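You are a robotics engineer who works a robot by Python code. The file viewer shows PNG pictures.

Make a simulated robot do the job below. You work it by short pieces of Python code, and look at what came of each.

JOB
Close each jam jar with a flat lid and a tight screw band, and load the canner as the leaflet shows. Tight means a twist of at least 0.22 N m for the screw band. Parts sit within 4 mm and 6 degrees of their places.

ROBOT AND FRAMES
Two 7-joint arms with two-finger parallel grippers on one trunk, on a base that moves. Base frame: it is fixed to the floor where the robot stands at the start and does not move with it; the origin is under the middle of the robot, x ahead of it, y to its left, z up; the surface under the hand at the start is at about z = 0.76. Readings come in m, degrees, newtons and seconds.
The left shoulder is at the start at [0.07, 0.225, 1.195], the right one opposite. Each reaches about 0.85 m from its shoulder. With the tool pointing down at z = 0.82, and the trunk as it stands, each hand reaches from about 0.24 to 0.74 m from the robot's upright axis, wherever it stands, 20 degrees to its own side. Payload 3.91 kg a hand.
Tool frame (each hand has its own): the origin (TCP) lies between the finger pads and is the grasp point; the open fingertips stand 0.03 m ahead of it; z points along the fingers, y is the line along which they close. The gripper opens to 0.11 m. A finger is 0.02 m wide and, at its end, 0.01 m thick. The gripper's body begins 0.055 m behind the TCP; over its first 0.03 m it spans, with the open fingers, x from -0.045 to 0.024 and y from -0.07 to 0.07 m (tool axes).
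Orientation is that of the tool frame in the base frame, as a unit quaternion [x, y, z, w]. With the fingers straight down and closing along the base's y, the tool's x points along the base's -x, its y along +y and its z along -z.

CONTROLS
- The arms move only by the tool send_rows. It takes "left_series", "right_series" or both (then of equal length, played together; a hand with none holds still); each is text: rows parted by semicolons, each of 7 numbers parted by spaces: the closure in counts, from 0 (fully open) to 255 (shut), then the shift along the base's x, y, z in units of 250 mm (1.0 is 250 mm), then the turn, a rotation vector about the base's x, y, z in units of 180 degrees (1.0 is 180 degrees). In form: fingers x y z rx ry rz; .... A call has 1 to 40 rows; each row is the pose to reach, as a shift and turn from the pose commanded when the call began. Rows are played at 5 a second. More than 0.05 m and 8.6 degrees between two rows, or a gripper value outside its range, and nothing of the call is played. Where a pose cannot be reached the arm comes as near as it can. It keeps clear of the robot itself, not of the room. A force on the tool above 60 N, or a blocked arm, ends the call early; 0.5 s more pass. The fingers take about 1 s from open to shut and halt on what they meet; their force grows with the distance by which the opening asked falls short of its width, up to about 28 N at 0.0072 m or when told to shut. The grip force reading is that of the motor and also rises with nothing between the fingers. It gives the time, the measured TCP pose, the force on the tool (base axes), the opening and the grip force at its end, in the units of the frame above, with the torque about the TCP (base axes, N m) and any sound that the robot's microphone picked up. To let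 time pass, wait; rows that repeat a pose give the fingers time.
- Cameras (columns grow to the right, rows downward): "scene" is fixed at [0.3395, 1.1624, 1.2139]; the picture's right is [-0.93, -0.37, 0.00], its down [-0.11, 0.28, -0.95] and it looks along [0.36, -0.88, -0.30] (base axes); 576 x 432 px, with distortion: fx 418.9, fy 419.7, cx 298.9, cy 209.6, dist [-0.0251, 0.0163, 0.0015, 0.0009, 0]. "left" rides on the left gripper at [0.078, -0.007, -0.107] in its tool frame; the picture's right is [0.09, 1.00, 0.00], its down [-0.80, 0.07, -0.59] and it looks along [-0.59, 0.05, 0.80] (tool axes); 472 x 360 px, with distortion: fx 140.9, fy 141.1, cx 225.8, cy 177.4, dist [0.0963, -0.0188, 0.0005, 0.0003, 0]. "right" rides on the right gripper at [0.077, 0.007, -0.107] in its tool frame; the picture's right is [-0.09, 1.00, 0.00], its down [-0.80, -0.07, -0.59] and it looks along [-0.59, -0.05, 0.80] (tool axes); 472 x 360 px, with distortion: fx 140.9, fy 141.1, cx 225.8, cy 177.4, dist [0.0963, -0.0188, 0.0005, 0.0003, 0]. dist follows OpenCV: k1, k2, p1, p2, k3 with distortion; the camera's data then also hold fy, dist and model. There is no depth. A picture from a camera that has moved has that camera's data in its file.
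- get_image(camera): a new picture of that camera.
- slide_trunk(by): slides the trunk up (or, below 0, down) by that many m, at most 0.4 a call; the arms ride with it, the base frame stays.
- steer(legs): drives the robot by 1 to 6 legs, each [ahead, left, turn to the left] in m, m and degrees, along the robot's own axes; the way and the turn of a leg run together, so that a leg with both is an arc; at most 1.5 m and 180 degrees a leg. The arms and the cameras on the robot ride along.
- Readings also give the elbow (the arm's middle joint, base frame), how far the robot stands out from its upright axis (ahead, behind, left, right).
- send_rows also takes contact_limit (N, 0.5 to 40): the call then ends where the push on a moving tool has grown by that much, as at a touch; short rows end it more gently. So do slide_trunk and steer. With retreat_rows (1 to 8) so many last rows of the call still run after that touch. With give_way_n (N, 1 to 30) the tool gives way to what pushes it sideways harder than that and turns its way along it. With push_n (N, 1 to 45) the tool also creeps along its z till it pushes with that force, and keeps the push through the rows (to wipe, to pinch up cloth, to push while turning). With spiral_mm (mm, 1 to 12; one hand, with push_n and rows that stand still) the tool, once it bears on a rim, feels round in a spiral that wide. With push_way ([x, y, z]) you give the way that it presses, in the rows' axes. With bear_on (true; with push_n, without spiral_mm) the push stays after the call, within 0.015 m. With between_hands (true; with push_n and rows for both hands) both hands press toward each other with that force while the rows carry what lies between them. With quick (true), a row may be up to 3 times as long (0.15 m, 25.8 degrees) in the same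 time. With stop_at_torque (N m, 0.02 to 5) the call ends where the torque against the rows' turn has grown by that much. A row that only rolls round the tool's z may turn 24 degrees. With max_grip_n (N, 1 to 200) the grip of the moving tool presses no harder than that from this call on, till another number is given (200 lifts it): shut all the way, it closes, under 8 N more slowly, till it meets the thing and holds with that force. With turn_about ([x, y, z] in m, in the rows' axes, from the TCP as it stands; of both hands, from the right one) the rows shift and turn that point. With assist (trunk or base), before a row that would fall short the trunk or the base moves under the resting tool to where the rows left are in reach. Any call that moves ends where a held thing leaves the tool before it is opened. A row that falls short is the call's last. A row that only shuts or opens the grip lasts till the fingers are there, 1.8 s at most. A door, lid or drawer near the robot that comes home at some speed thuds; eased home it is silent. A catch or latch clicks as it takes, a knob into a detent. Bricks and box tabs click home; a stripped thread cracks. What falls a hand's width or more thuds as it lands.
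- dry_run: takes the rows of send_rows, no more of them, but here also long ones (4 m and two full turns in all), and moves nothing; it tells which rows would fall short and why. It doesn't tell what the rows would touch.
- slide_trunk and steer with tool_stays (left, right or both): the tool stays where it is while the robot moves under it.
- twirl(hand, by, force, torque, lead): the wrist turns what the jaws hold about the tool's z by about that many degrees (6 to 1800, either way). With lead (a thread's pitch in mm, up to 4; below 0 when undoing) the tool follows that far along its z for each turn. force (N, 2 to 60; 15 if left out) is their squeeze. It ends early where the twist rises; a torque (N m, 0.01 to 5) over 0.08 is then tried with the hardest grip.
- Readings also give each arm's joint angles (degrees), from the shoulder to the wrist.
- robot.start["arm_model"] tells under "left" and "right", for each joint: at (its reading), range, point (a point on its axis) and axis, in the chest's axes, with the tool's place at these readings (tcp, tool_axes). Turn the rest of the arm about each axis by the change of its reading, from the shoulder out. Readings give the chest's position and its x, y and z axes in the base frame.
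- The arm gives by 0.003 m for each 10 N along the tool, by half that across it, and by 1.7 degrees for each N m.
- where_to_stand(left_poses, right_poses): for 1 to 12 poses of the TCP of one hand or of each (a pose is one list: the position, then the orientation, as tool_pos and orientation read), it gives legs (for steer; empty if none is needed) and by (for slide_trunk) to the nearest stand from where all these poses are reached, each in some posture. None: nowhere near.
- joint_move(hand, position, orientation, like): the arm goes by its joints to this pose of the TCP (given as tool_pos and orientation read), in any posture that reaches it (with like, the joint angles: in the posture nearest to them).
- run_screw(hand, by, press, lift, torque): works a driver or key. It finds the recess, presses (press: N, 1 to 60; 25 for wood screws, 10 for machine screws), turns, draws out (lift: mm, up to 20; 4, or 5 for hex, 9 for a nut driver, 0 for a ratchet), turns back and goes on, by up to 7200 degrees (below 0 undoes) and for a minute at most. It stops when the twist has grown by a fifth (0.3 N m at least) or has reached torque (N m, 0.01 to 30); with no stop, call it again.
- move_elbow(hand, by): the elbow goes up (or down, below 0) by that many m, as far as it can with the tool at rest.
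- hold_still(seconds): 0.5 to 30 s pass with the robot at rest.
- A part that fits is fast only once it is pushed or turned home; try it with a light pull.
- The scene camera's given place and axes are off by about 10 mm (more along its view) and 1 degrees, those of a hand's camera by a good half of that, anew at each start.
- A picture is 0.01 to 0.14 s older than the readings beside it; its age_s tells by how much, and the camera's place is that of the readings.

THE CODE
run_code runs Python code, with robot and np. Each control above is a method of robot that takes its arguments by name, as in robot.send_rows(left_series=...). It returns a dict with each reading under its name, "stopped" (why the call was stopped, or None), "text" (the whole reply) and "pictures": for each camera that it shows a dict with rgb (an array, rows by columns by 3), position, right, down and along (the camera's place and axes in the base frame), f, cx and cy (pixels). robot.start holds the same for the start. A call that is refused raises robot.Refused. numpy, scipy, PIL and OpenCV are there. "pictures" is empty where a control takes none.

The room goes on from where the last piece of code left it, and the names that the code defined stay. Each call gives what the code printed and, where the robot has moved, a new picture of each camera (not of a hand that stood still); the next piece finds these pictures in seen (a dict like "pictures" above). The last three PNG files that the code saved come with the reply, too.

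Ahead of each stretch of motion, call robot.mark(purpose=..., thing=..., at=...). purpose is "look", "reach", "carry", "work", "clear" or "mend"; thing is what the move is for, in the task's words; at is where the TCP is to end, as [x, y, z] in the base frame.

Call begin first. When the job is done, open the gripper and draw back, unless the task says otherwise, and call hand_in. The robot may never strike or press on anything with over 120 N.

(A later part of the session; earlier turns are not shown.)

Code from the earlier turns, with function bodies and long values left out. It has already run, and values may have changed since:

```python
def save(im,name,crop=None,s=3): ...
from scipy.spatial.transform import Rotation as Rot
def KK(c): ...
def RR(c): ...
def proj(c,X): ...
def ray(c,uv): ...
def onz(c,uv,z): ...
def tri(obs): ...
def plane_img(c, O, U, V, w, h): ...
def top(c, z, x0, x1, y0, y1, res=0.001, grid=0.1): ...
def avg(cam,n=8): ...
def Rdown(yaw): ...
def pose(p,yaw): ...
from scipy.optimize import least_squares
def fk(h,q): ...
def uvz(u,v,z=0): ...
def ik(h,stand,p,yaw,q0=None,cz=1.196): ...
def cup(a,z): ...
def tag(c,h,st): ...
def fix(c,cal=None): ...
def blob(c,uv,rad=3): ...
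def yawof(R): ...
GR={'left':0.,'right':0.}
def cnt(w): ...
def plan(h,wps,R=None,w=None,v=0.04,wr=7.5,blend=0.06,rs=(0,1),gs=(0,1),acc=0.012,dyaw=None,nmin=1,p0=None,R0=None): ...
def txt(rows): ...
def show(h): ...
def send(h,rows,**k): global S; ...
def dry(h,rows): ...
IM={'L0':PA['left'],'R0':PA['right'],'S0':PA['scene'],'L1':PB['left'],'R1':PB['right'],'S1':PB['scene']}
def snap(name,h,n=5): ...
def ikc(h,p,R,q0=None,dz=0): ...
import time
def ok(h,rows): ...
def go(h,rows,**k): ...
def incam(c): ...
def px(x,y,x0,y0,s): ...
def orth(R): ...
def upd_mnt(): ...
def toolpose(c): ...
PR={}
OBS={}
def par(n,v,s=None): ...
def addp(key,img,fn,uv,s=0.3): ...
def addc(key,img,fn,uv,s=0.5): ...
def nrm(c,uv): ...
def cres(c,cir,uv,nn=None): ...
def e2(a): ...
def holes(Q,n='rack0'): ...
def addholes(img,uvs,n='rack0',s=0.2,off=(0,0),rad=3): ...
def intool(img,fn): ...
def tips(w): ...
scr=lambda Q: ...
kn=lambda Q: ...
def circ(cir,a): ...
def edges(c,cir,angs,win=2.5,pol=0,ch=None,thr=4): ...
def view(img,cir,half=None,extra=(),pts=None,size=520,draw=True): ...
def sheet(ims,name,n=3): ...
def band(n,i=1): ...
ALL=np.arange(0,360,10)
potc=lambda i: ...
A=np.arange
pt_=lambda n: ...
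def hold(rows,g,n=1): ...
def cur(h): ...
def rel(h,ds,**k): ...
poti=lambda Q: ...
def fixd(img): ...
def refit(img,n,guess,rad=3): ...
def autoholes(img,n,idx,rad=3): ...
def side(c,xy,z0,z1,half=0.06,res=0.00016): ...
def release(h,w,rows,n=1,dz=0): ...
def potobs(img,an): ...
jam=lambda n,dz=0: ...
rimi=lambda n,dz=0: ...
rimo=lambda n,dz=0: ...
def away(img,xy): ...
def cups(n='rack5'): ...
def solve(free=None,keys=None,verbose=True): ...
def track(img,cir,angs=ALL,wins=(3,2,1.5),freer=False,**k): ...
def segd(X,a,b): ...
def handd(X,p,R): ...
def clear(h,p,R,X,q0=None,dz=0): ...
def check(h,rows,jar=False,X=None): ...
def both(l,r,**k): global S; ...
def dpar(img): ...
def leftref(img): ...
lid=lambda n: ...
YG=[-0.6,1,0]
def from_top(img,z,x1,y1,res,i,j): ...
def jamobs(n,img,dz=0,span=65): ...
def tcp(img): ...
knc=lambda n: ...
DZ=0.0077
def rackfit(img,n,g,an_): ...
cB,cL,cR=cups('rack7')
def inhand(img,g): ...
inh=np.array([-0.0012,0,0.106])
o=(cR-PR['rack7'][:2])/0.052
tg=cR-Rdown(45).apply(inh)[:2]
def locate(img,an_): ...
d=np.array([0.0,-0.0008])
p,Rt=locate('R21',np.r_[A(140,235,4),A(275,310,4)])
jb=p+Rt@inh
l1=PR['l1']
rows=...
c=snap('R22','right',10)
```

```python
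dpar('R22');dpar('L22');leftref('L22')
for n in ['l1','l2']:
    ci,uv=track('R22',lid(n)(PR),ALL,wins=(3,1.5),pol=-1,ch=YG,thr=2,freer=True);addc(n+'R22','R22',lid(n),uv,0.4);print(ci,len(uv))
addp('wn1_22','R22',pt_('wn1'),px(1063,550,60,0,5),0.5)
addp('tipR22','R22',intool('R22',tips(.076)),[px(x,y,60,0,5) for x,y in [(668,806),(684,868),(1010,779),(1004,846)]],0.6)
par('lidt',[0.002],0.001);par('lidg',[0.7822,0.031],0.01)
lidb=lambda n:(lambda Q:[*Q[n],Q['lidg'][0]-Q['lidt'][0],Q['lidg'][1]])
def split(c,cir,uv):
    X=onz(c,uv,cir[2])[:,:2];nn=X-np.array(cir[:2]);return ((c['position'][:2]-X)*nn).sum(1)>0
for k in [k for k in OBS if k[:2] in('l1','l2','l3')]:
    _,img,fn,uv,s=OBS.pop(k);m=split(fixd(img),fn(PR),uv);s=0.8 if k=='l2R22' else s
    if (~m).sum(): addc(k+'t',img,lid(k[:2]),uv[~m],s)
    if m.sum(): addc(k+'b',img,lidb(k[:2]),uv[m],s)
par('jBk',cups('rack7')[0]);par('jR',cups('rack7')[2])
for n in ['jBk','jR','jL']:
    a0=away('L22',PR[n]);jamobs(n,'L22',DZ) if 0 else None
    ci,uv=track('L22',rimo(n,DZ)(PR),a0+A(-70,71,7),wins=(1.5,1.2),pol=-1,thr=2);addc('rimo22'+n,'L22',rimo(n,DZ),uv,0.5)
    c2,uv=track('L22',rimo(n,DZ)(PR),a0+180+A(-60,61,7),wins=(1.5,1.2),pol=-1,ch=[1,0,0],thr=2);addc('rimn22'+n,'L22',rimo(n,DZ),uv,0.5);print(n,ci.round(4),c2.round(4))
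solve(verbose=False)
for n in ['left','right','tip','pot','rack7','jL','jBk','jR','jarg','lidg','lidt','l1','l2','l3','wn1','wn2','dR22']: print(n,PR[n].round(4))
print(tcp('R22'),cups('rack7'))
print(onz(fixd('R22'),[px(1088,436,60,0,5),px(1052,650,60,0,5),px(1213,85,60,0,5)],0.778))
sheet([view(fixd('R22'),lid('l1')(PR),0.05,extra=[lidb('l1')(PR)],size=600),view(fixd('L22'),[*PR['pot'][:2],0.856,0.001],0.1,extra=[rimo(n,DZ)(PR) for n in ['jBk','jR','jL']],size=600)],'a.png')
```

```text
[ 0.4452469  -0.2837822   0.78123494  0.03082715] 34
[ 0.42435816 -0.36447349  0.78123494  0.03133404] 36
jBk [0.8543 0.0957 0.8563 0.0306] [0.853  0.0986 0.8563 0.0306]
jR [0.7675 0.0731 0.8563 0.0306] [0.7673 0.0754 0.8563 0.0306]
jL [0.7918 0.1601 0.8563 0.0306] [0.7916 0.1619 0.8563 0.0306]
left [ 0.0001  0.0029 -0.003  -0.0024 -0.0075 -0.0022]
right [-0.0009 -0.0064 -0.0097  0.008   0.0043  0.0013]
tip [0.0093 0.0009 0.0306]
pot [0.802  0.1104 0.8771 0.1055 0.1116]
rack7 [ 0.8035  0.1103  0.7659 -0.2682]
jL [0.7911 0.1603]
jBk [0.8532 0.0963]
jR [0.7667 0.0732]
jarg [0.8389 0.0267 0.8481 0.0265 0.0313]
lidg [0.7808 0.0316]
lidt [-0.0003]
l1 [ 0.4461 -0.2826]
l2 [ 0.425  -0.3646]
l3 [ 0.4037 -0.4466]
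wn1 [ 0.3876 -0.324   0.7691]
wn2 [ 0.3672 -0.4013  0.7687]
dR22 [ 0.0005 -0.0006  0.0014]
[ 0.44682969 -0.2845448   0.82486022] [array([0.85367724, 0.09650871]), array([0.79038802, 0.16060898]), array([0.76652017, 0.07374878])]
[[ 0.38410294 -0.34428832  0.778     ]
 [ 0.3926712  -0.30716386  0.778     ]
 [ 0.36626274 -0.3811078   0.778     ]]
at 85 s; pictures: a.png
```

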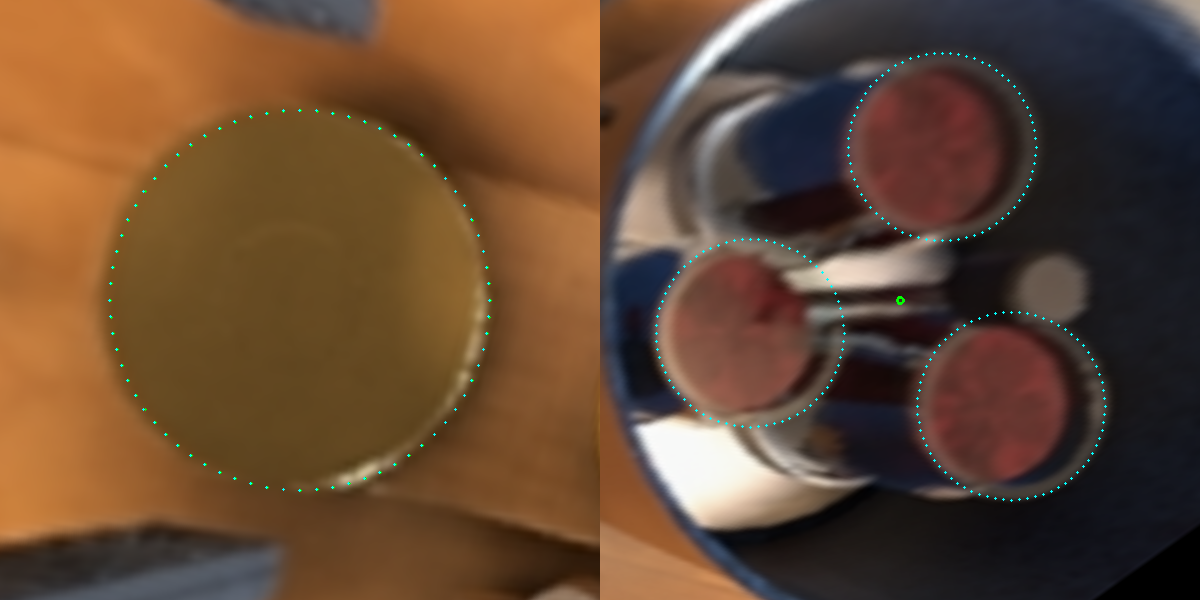

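```python
d=PR['l1']+[0,0.0004]-tcp('R22')[:2]
rows=hold(rel('right',[[*d,-0.006],[*d,0.8076-tcp('R22')[2]]],w=0.072,v=0.006,acc=0.004,blend=0.003),255)
go('right',rows,max_grip_n=12)
c=snap('R23','right',10);save(c,'a.png',(140,100,320,220),8)
def lidinhand(img,z0=-0.0265,r=0.0316,an_=None,**k):
    d=inhand(img,0);an_=np.r_[A(-65,66,6),A(110,251,6)] if an_ is None else an_
    k=k or dict(pol=-1,ch=YG,thr=2)
    ci,uv=track(d,[0,0,z0,r],an_,wins=(4,2,1.2),freer=True,**k)
    x=least_squares(lambda x:cres(d,[x[0]/1e3,x[1]/1e3,x[2]/1e3,r],uv),ci[:3]*1e3,loss='soft_l1',f_scale=.3);print(img,'in hand mm',x.x.round(2),'rms',np.sqrt((x.fun**2).mean()).round(2),len(uv))
    return x.x/1e3,view(d,[*x.x/1e3,r],0.05,pts=uv,size=600)
li,im=lidinhand('R23');sheet([im],'b.png')
```

```text
5 rows: every row is in reach
right t 87.7 p [ 0.4456 -0.2802  0.806 ] yaw 80.0 z [-0.     0.005 -1.   ] w 0.0619 g 9.3 F [-0.2, 0.8, 1.9] T [-0.04, -0.05, -0.03] 
   q [69.4, 96.6, -126.3, 116.4, -35.4, -19.4, 6.1] elb [0.2717, -0.3529, 1.2929] chest [0.3434, 0.1687, 1.2981] stop None
   >> right joints allow a turn about the tool's z of: [160.0, -180.0]
R23 in hand mm [ -0.24  -0.22 -28.84] rms 0.3 46
at 88 s; pictures: scene, right, a.png, b.png
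```

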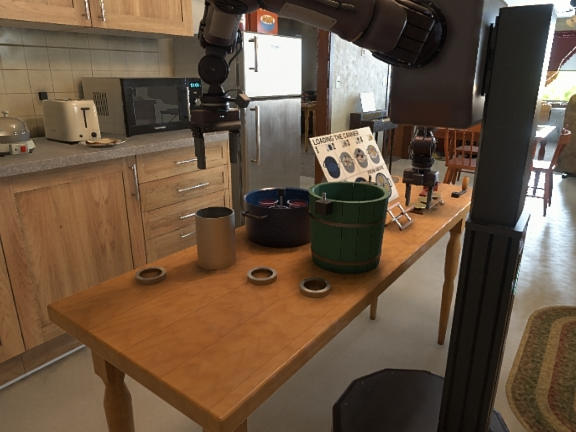

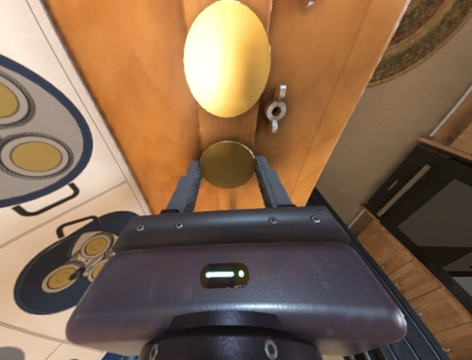

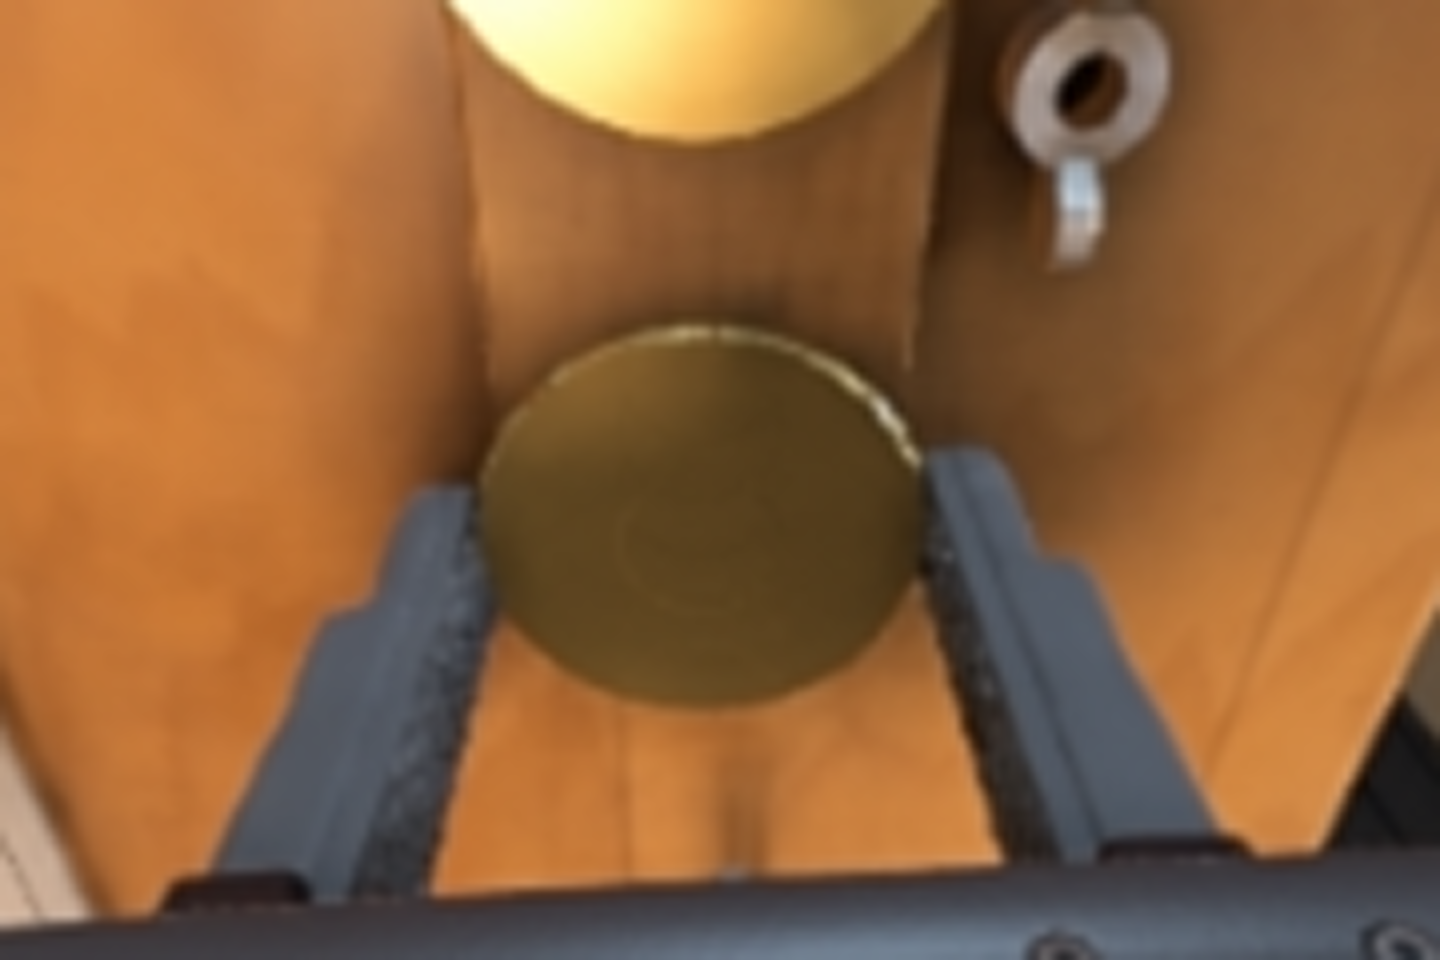

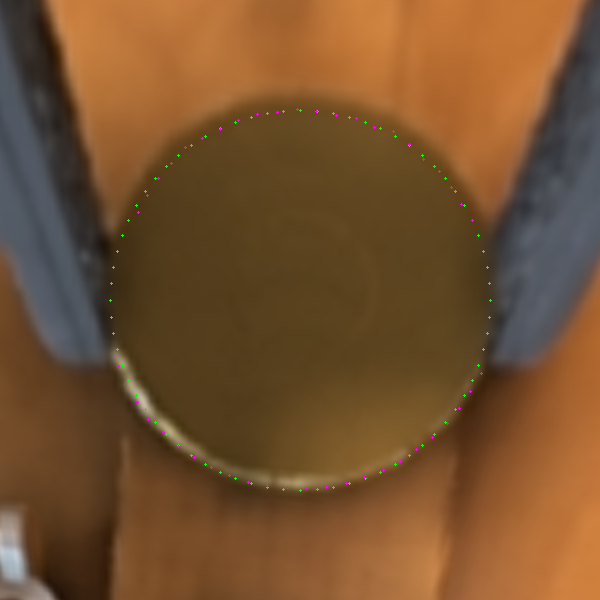

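```python
li,im=lidinhand('R23',z0=-0.025,pol=0,thr=2)
tg=PR['jL']-Rot.from_euler('z',105,degrees=True).apply(li)[:2]
rows=plan('right',[[0.447,-0.279,0.89],[0.60,-0.06,0.955],[*tg,0.96],[*tg,0.90]],Rdown(105),blend=[0.06,0.08,0.025],rs=(0.2,0.85),v=0.035,acc=0.008)
assert check('right',rows)>0.02
robot.mark(purpose='carry',thing='flat lid',at=[*map(float,tg),0.884])
go('right',rows)
c=snap('R24','right',10);snap('L24','left',10);save(c,'a.png',(60,0,400,220),5);save(IM['L24'],'b.png',(0,0,240,200),5)
li2,im2=lidinhand('R24',z0=-0.025,an_=np.r_[A(-65,66,6),A(110,140,6),A(220,251,6)],pol=-1,thr=2);sheet([im,im2],'c.png')
```

```text
R23 in hand mm [ -2.01   0.06 -23.83] rms 0.13 45
clearance {'hand': (0.046, 18), 'flange': (0.089, 23), 'j6': (0.137, 23), 'fore': (0.176, 23)}
24 rows: every row is in reach
right t 93.5 p [0.7918 0.1616 0.9012] yaw 104.8 z [ 0.001 -0.004 -1.   ] w 0.0619 g 10.2 F [-0.1, -0.4, 0.0] T [0.0, 0.01, -0.01] 
   q [88.6, -8.8, -115.5, 71.9, -65.5, 6.0, 54.9] elb [0.6601, -0.0694, 1.2823] chest [0.3457, 0.1698, 1.2988] stop None
   >> right joints allow a turn about the tool's z of: [130.0, -130.0]
R24 in hand mm [ -1.52   0.03 -23.66] rms 0.15 30
at 94 s; pictures: scene, right, a.png, b.png, c.png
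```

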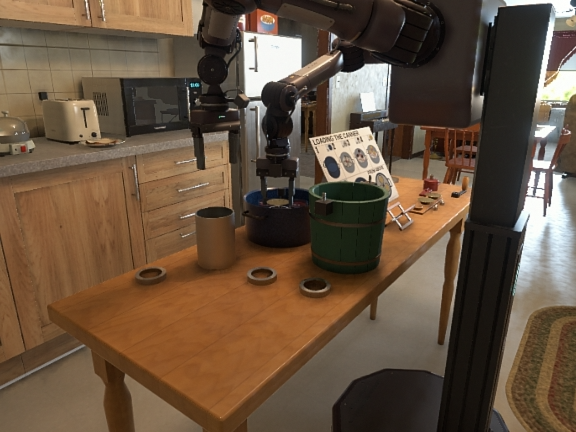

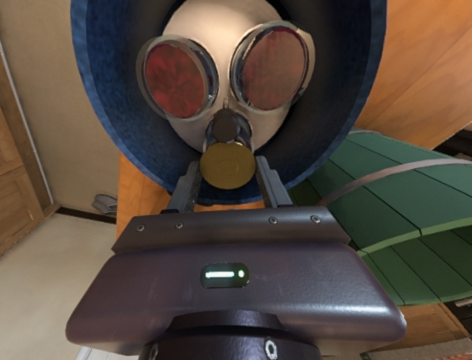

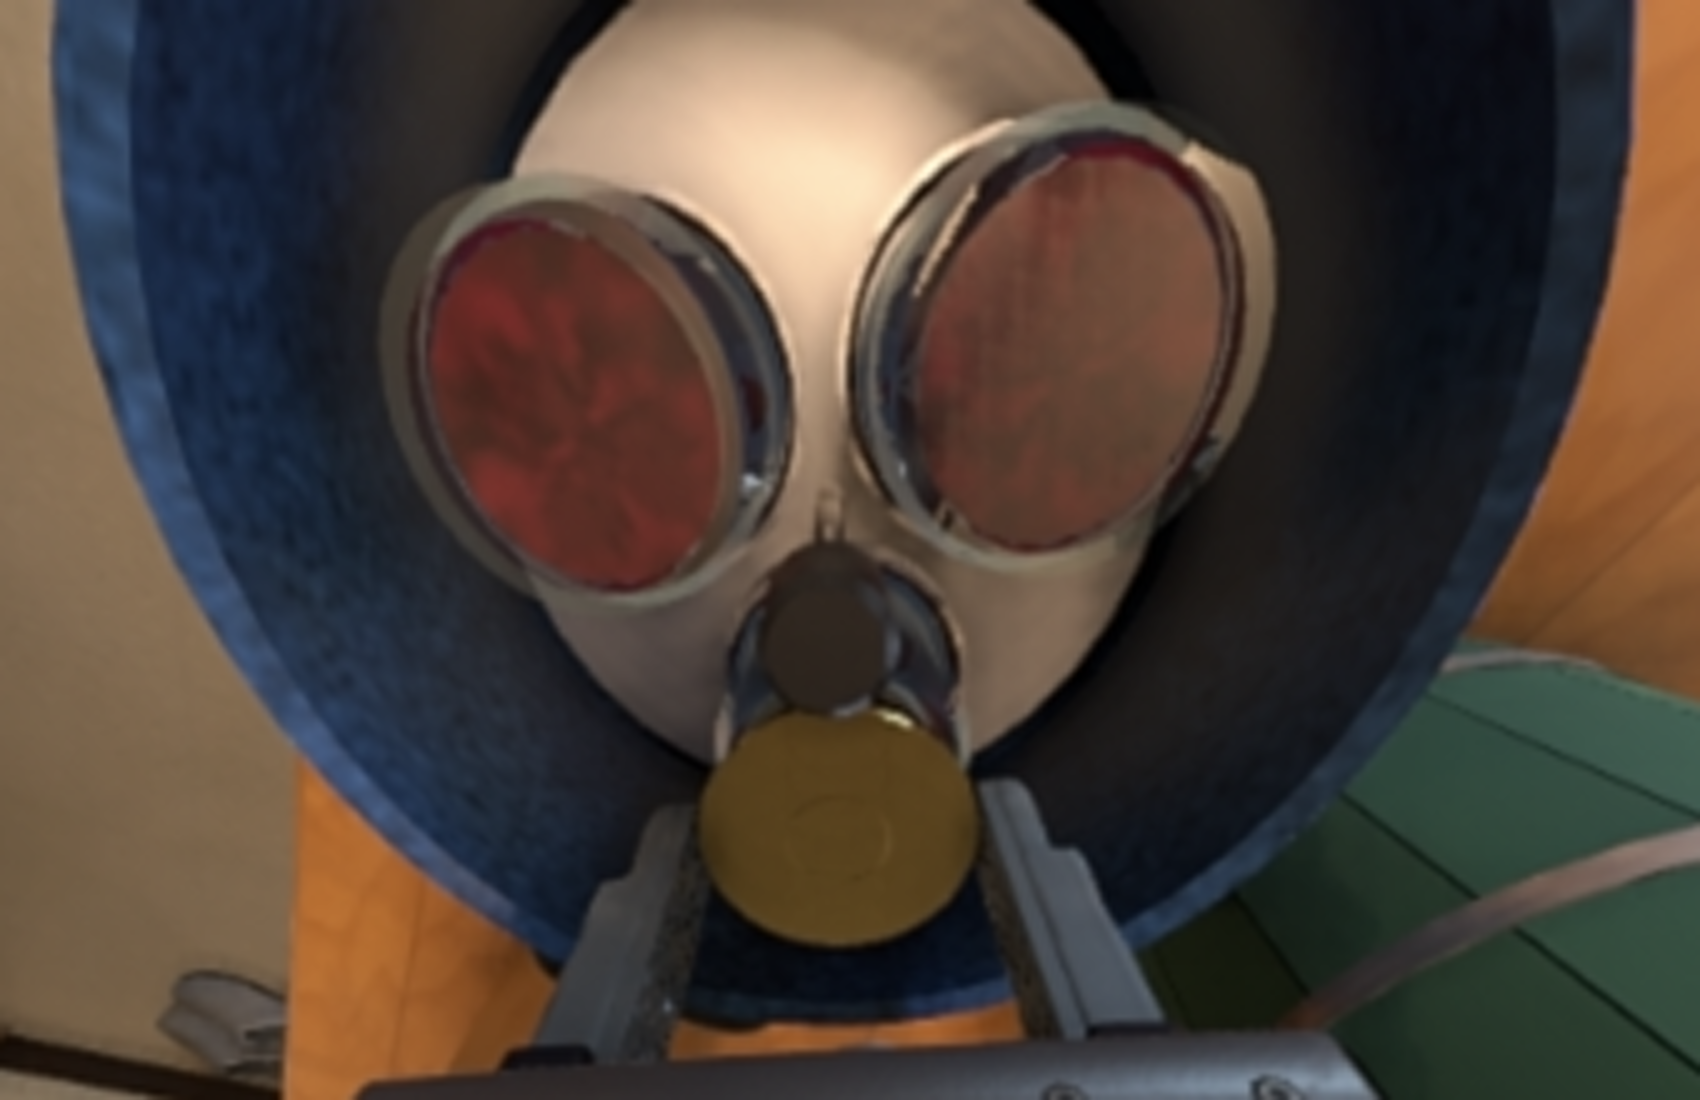

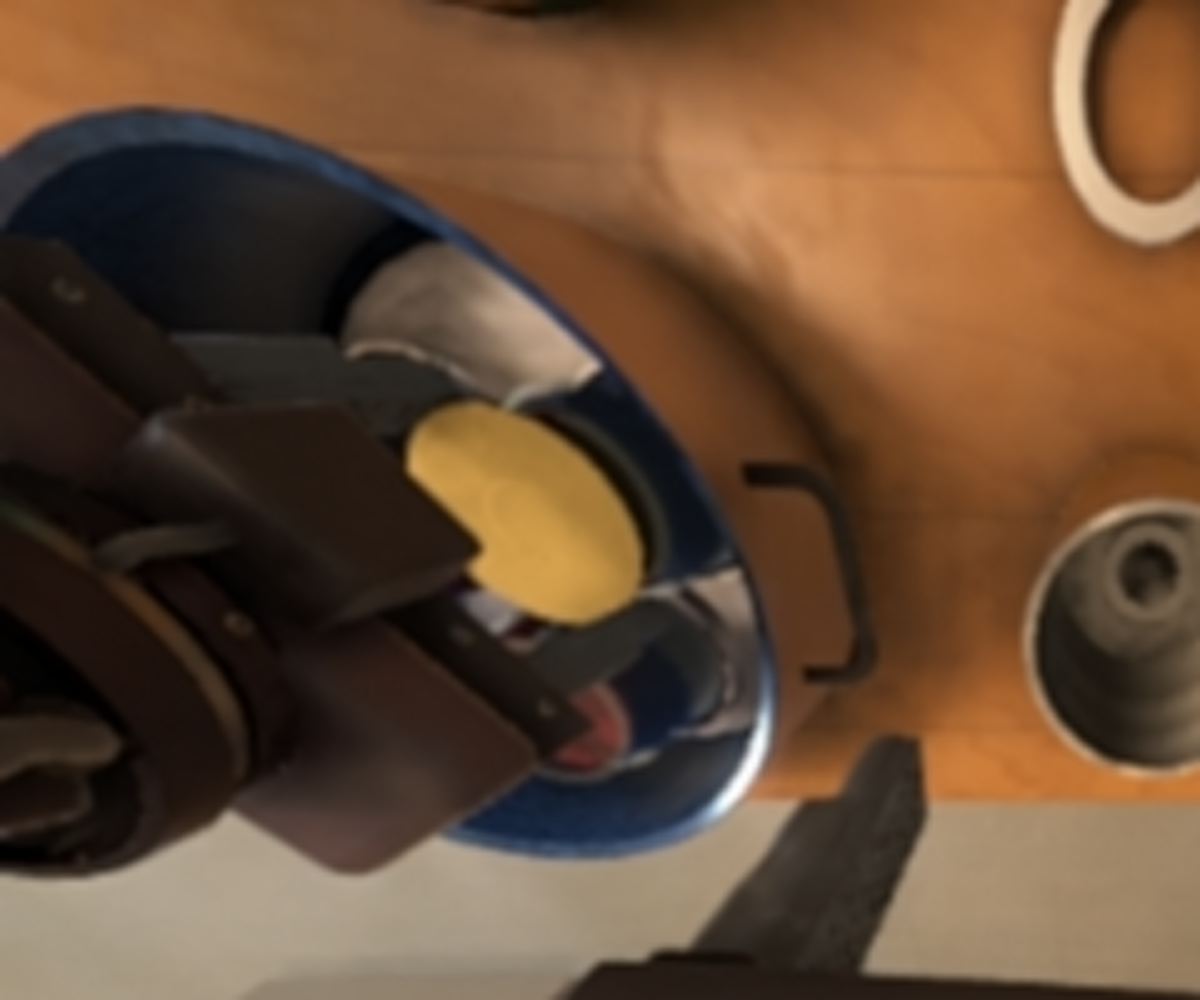

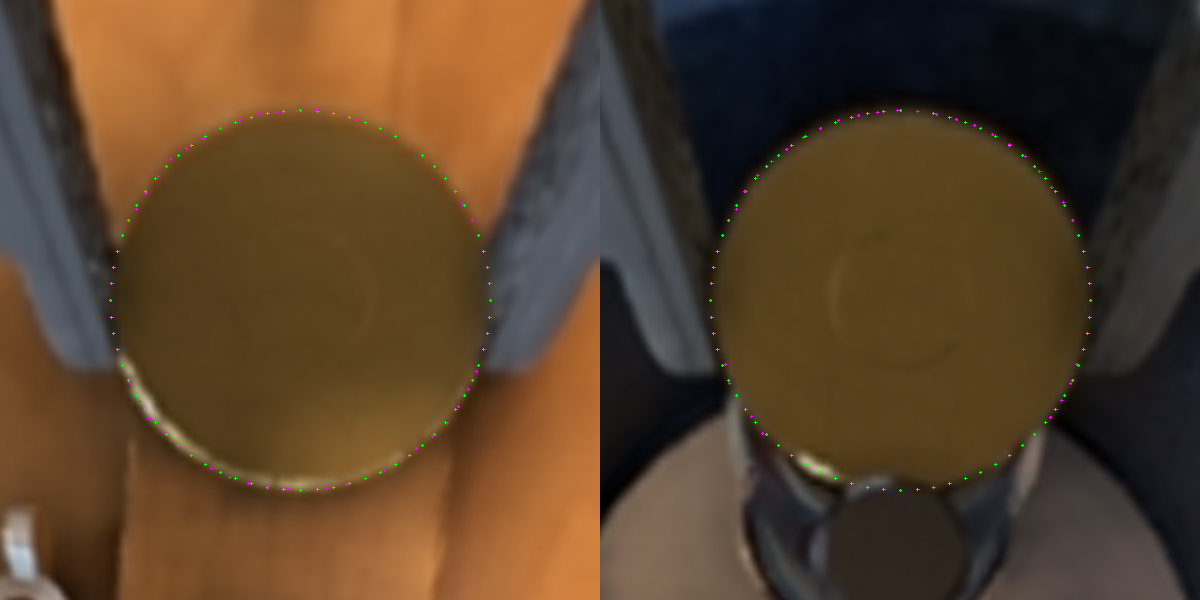

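```python
for k in [k for k in OBS if k[:2] in('l1','l2','l3')]: del OBS[k]
par('lidg',[0.782,0.0315],[0.01,0.0002]);del PR['lidt']
for n,img,an_ in [('l1','R0',ALL),('l2','R0',ALL),('l1','R22',ALL),('l2','R22',ALL),('l3','R13',ALL),('l3','R14',ALL),('l1','R17',A(-130,131,10)),('l2','R17',A(-130,131,10))]:
    ci,uv=track(img,lid(n)(PR),an_,wins=(1.5,1.2),pol=0,thr=4,freer=True);addc(n+img,img,lid(n),uv,0.7)
dpar('R24');dpar('L24');leftref('L24');potobs('L24',np.r_[A(10,60,5),A(100,235,5)])
potobs('R24',np.r_[A(-25,70,4),A(115,250,4)])
def rimobs(n,img,an_=None,s=0.5):
    a0=away(img,PR[n]);ci,uv=track(img,rimo(n,DZ)(PR),a0+A(-80,81,7) if an_ is None else an_,wins=(2,1.5),pol=0,thr=2,freer=True);addc('rimo'+n+img,img,rimo(n,DZ),uv,s);print(n,img,ci.round(4),len(uv))
rimobs('jBk','R24');rimobs('jR','R24')
par('h1',[0.792,0.160,0.877]);hl_=lambda n,r=0.0315:(lambda Q:[*Q[n],r])
ci,uv=track('R24',hl_('h1')(PR),np.r_[A(-65,66,6),A(110,140,6),A(220,251,6)]+105,wins=(2,1.2),pol=-1,thr=2);addc('h1R','R24',hl_('h1'),uv,0.4)
ci,uv=track('L24',hl_('h1')(PR),A(-40,220,8),wins=(2,1.2),pol=-1,thr=2);addc('h1L','L24',hl_('h1'),uv,0.4)
t0=time.time();solve(verbose=False);print(time.time()-t0)
for n in ['left','right','tip','pot','rack7','jL','jBk','jR','jarg','lidg','l1','l2','l3','h1','dR24']: print(n,PR[n].round(4))
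print(tcp('R24'))
```

```text
jBk R24 [0.8527 0.0968 0.8558 0.0312] 22
jR R24 [0.7658 0.074  0.8558 0.0311] 22
18.16110610961914
left [ 0.      0.003  -0.0029 -0.003  -0.0081 -0.0017]
right [-0.001  -0.0061 -0.0094  0.0065  0.0034  0.0027]
tip [0.0092 0.0009 0.0305]
pot [0.8022 0.1104 0.877  0.1054 0.1116]
rack7 [ 0.8036  0.1103  0.7659 -0.2661]
jL [0.7912 0.1604]
jBk [0.8532 0.0966]
jR [0.7668 0.0738]
jarg [0.8392 0.0266 0.8483 0.0265 0.0312]
lidg [0.7811 0.0316]
l1 [ 0.446  -0.2821]
l2 [ 0.4248 -0.3643]
l3 [ 0.4035 -0.4466]
h1 [0.7927 0.16   0.877 ]
dR24 [-0.0002 -0.0004 -0.0001]
[0.79243449 0.1612863  0.9009556 ]
at 94 s; pictures: none, as the robot has not moved
```

```python
d=np.array([-0.0014,0.0003])
send('right',rel('right',[[*d,-0.004],[*d,-0.022]],v=0.002,acc=0.002,blend=0.002),contact_limit=2.5)
def held(i,yaw,anR,anL,r=0.0315,z=-0.024,anpotL=np.r_[A(10,60,5),A(100,235,5)],pol=-1,anH=None):
    R_,L_='R%d'%i,'L%d'%i;snap(R_,'right',8);snap(L_,'left',8);dpar(R_);dpar(L_);ks=leftref(L_);potobs(L_,anpotL);potobs(R_,anR)
    n='h%d'%i;par(n,tcp(R_)+Rot.from_euler('z',yaw,degrees=True).apply(li))
    ci,uv=track(R_,hl_(n,r)(PR),(np.r_[A(-65,66,6),A(110,140,6),A(220,251,6)] if anH is None else anH)+yaw,wins=(2,1.2),pol=pol,thr=2);addc(n+'R',R_,hl_(n,r),uv,0.4)
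    ci,uv=track(L_,hl_(n,r)(PR),anL,wins=(2,1.2),pol=pol,thr=2);addc(n+'L',L_,hl_(n,r),uv,0.4)
    ks+=['poto'+R_,n+'R',n+'L'];solve([n,'d'+R_,'d'+L_],ks);print('tcp',tcp(R_).round(4))
    for k in ks: del OBS[k]
    return PR[n]
li=np.array([-0.0015,0,-0.024])
h=held(25,105,np.r_[A(-5,60,4),A(125,220,4)],A(-10,200,8));print(h[:2]-PR['jL'])
save(IM['R25'],'a.png',(140,100,320,220),7);save(IM['L25'],'b.png',(40,40,200,160),7)
```

```text
right t 95.8 p [0.79   0.1631 0.8877] yaw 104.8 z [-0.001 -0.004 -1.   ] w 0.0619 g 10.3 F [0.0, 0.1, 0.3] T [0.02, 0.0, -0.02] 
   q [86.9, -9.4, -116.4, 70.7, -64.6, 5.2, 54.5] elb [0.6622, -0.0641, 1.2751] chest [0.3458, 0.1699, 1.2987] stop stopped in row 9 (right hand): the force on the tool changed by as much as was asked; the commanded pose now lies on the row's line, as far along as the tool got
   >> right joints allow a turn about the tool's z of: [130.0, -120.0]
   >> stopped in row 9 (right hand): the force on the tool changed by as much as was asked; the commanded pose now lies on the row's line, as far along as the tool got
h25 [0.7908 0.1613 0.8631] +- [0.1 0.2 0.3]
dR25 [ 0.0008 -0.0008 -0.0014] +- [0.1 0.2 0.1]
dL25 [-0.0013 -0.0001  0.0015] +- [0.1 0.1 0.3]
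{'potoL25': 0.52, 'canL25': 0.15, 'b2L25': 0.12, 'b3L25': 0.09, 'potoR25': 0.2, 'h25R': 0.17, 'h25L': 0.23}
tcp [0.7906 0.1624 0.8871]
[-0.00040486  0.00090763]
at 96 s; pictures: scene, right, a.png, b.png
```

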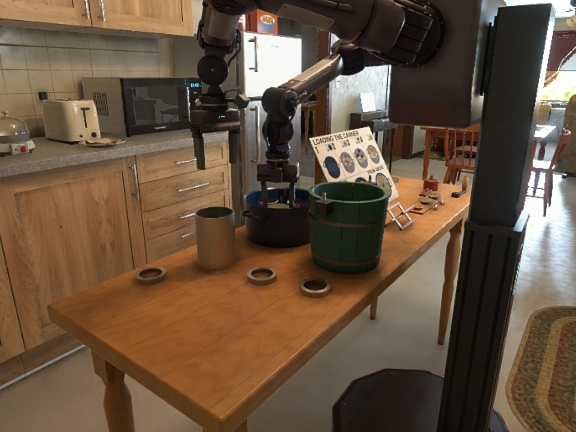

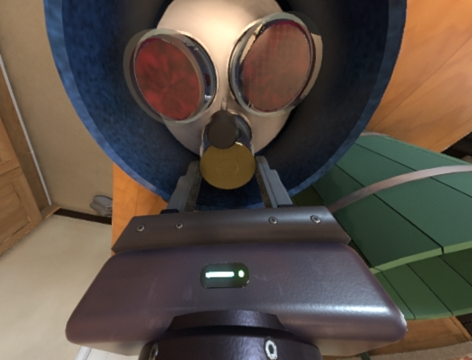

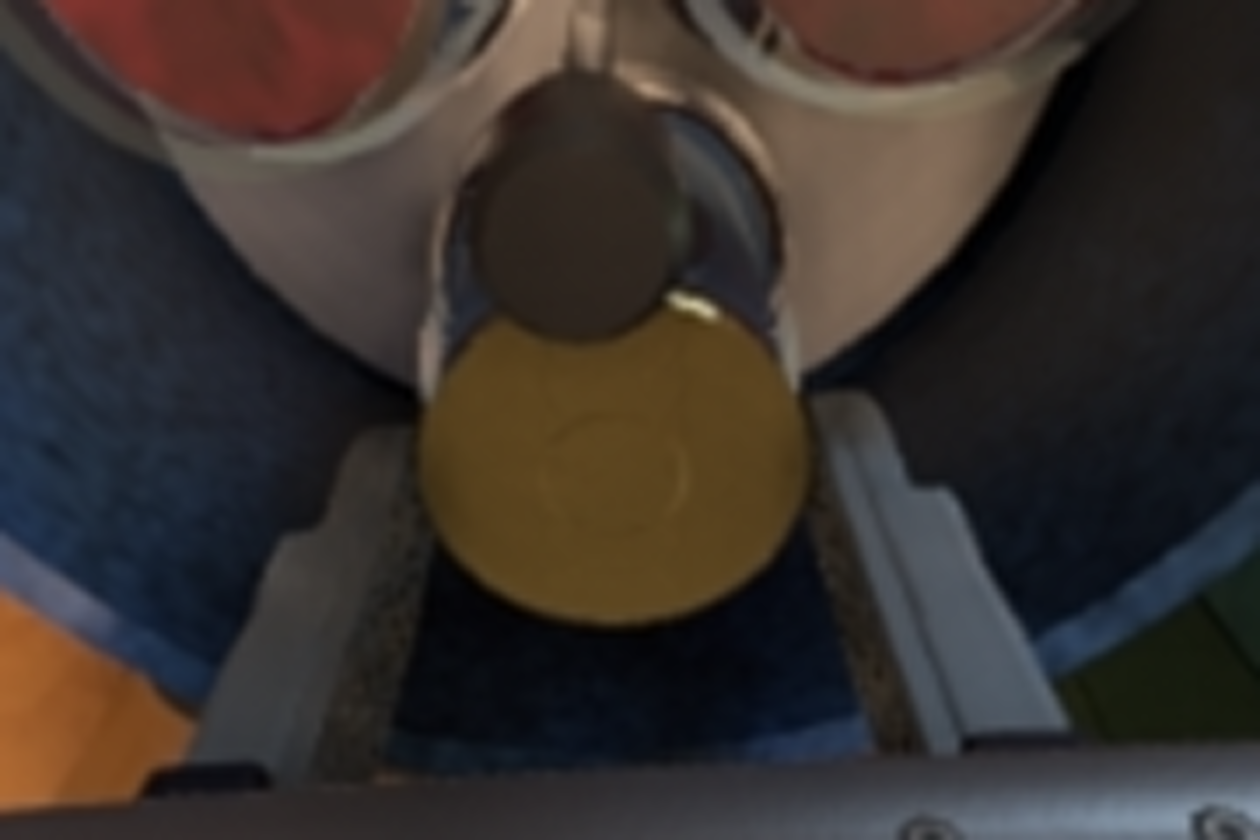

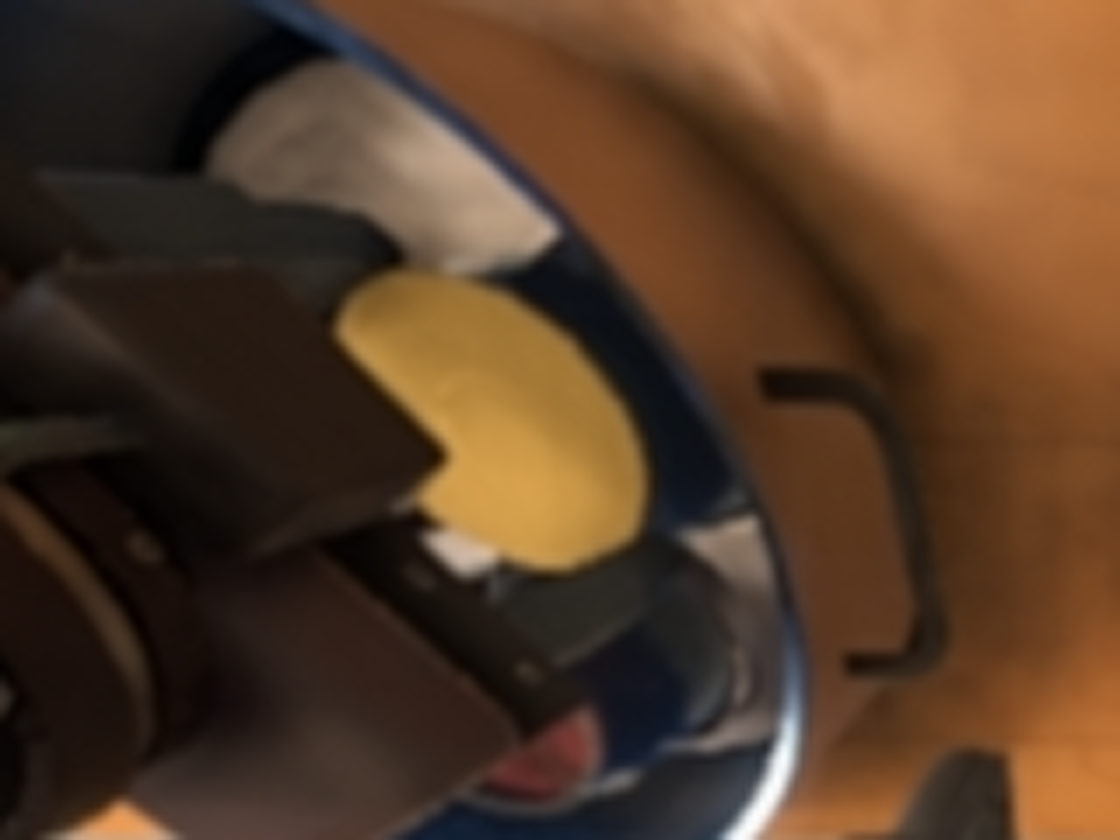

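```python
robot.mark(purpose='clear',thing='flat lid',at=[0.7906,0.1624,0.887])
send('right',np.array([[cnt(0.072),0,0,0,0,0,0]]))
li=np.array([-0.0015,0,-0.029])
h=held(26,105,np.r_[A(-5,60,4),A(125,220,4)],A(-10,200,8));print(h[:2]-PR['jL'])
save(IM['R26'],'a.png',(140,100,320,220),7);save(IM['L26'],'b.png',(40,40,200,160),7);snap('S26','scene',8);save(IM['S26'],'c.png',(230,160,330,240),9)
```

```text
right t 96.7 p [0.7891 0.1629 0.8869] yaw 104.8 z [-0.002 -0.006 -1.   ] w 0.072 g 0.2 F [-0.4, -0.5, -0.8] T [0.01, 0.0, 0.01] 
   q [86.9, -9.4, -116.4, 70.7, -64.7, 5.2, 54.5] elb [0.6559, -0.0665, 1.2762] chest [0.3456, 0.1699, 1.2988] stop None
   >> right joints allow a turn about the tool's z of: [130.0, -120.0]
h26 [0.7909 0.1607 0.8575] +- [0.1 0.2 0.3]
dR26 [0.0009 0.     0.0006] +- [0.1 0.2 0.1]
dL26 [-0.0013 -0.0001  0.0016] +- [0.1 0.1 0.3]
{'potoL26': 0.5, 'canL26': 0.15, 'b2L26': 0.11, 'b3L26': 0.1, 'potoR26': 0.22, 'h26R': 0.25, 'h26L': 0.37}
tcp [0.7898 0.1629 0.8873]
[-0.00030856  0.00033843]
at 97 s; pictures: scene, right, a.png, b.png, c.png
```

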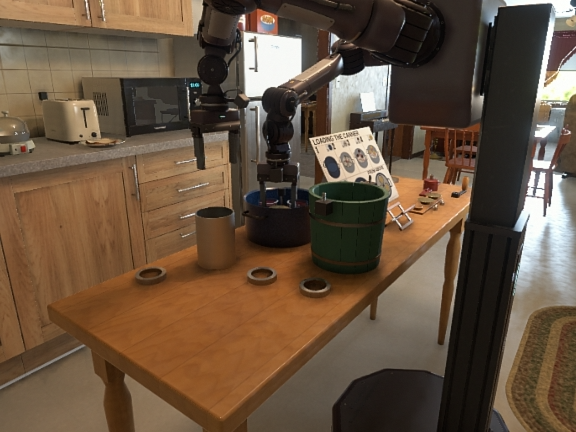

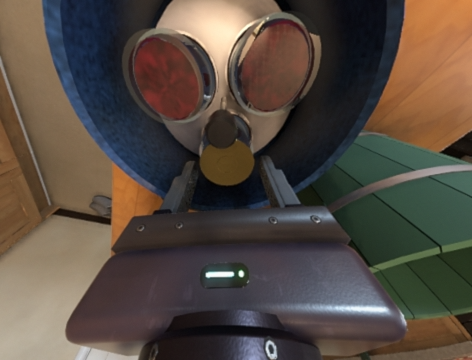

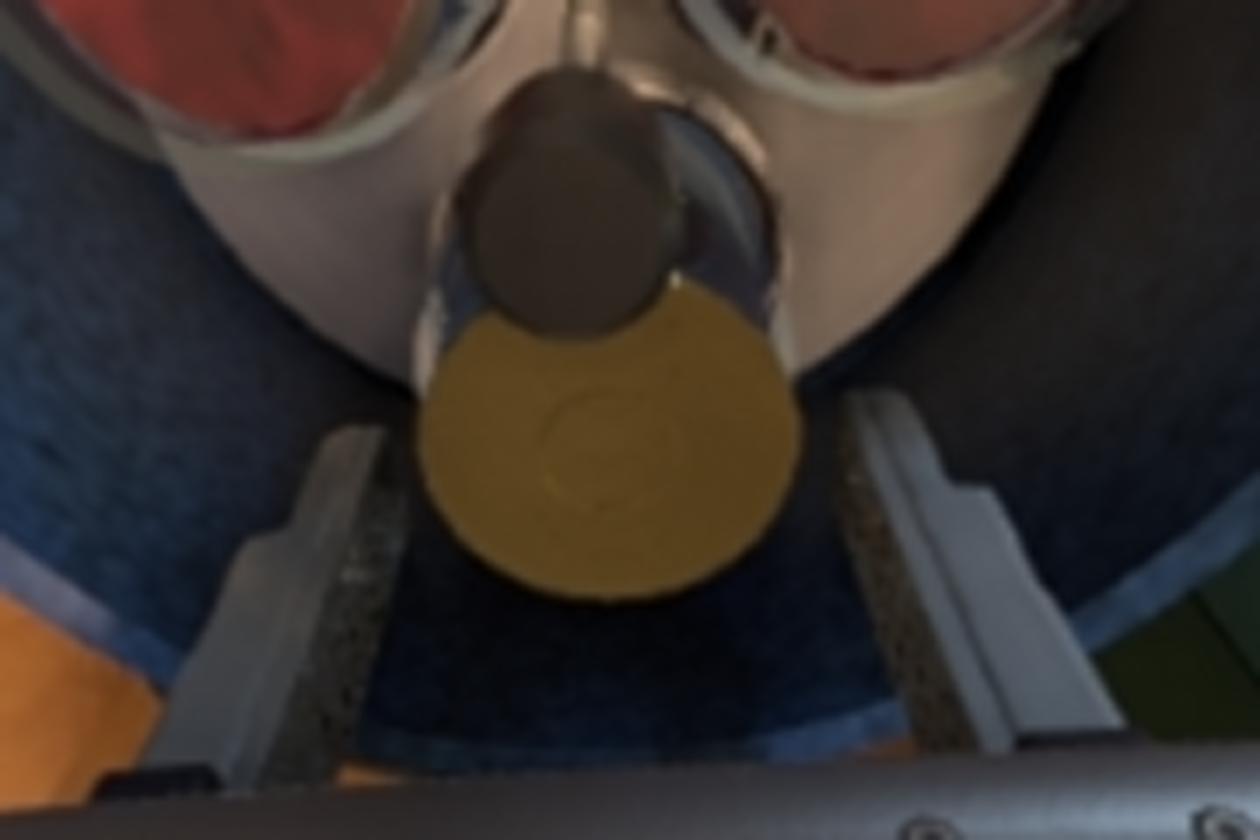

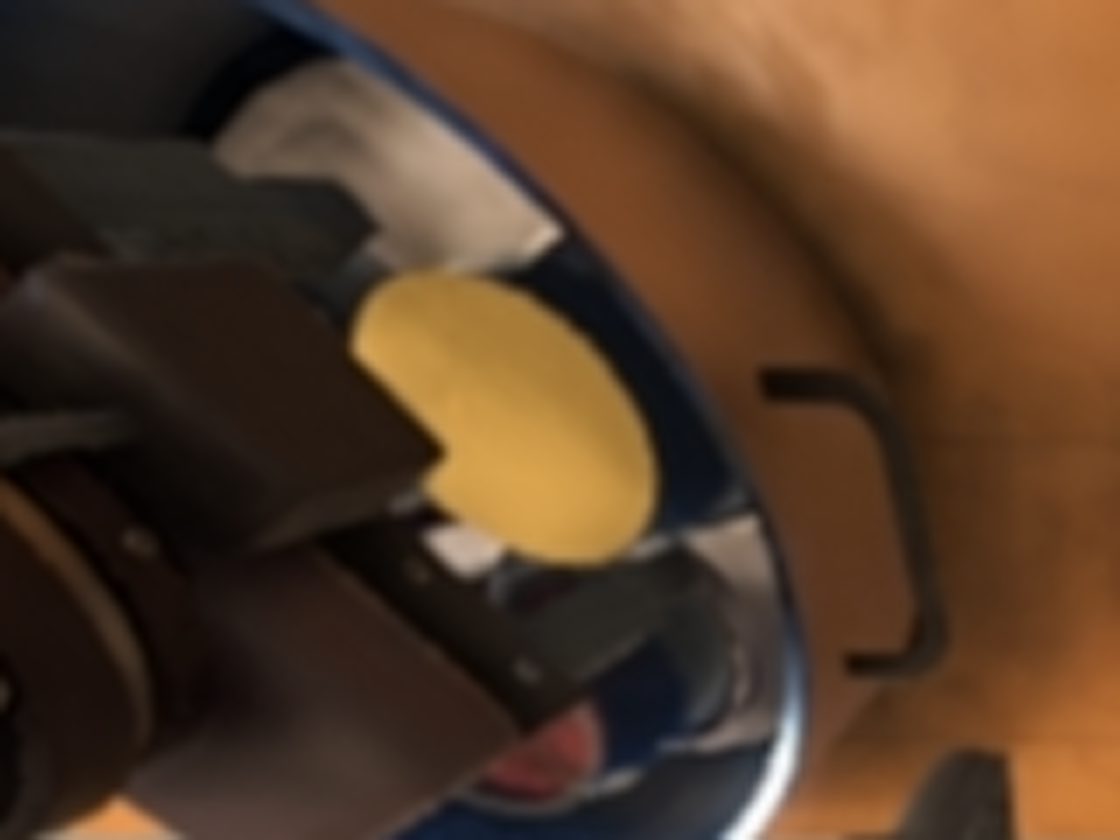

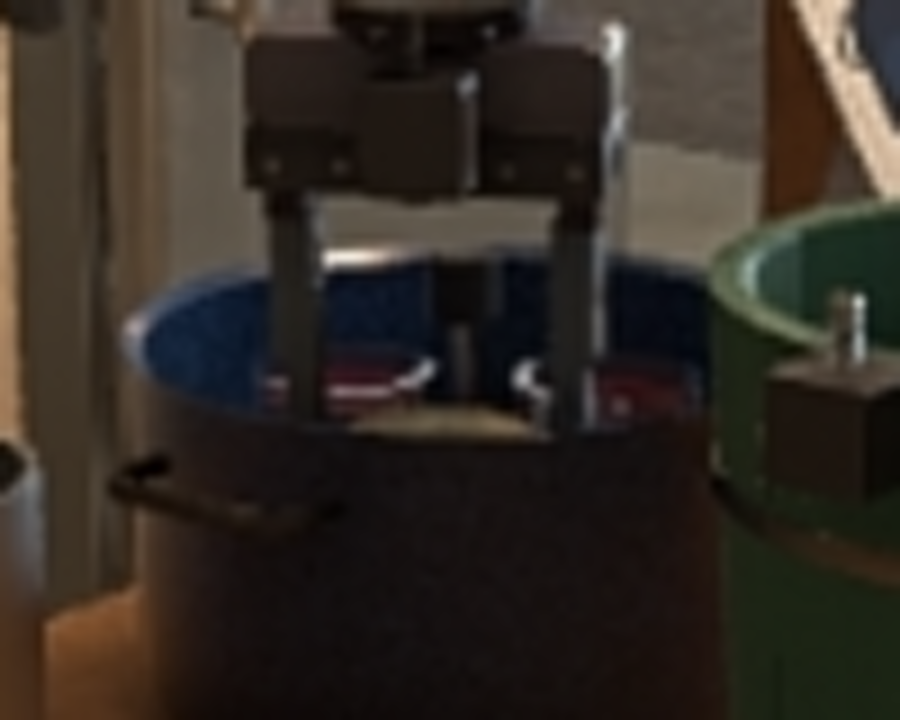

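```python
def to_lid(n,yaw,i):
    p,_=cur('right');l=PR[n]
    rows=plan('right',[[p[0],p[1],0.96],[0.61,-0.05,0.955],[*l,0.895],[*l,0.822]],Rdown(yaw),w=0.076,blend=[0.02,0.08,0.05],rs=(0.2,0.85),v=0.045,acc=0.01)
    assert check('right',rows)>0.018
    robot.mark(purpose='reach',thing='flat lid',at=[*map(float,l),0.808])
    go('right',rows);snap('R%d'%i,'right',8);snap('L%d'%i,'left',8)
    x,im=lidinhand('R%d'%i,z0=0.7813-cur('right')[0][2],an_=A(0,360,6),pol=0,thr=3)
    d=inhand('R%d'%i,0);ci,uv=track(d,[x[0],x[1],0.7813-cur('right')[0][2],0.0316],A(0,360,6),wins=(2,1.2),pol=0,thr=3,freer=True);print('at the read height',ci.round(4))
    sheet([im],'a.png');save(IM['L%d'%i],'b.png',(0,0,240,200),4);return x,ci
x,ci=to_lid('l2',88,27)
```

```text
clearance {'hand': (0.045, 0), 'flange': (0.086, 0), 'j6': (0.133, 0), 'fore': (0.193, 0)}
21 rows: every row is in reach
right t 101.8 p [ 0.4269 -0.366   0.8214] yaw 88.1 z [ 0.006  0.005 -1.   ] w 0.0748 g 0.1 F [0.0, -0.1, -0.1] T [0.03, 0.02, -0.03] 
   q [83.3, 106.1, -131.0, 106.5, -43.0, -10.0, -15.5] elb [0.2242, -0.3379, 1.2921] chest [0.342, 0.1686, 1.2978] stop None
   >> right joints allow a turn about the tool's z of: [210.0, -160.0]
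R27 in hand mm [  0.75   2.24 -39.3 ] rms 0.25 57
at the read height [ 0.0013  0.0022 -0.0401  0.0318]
at 102 s; pictures: scene, right, a.png, b.png
```

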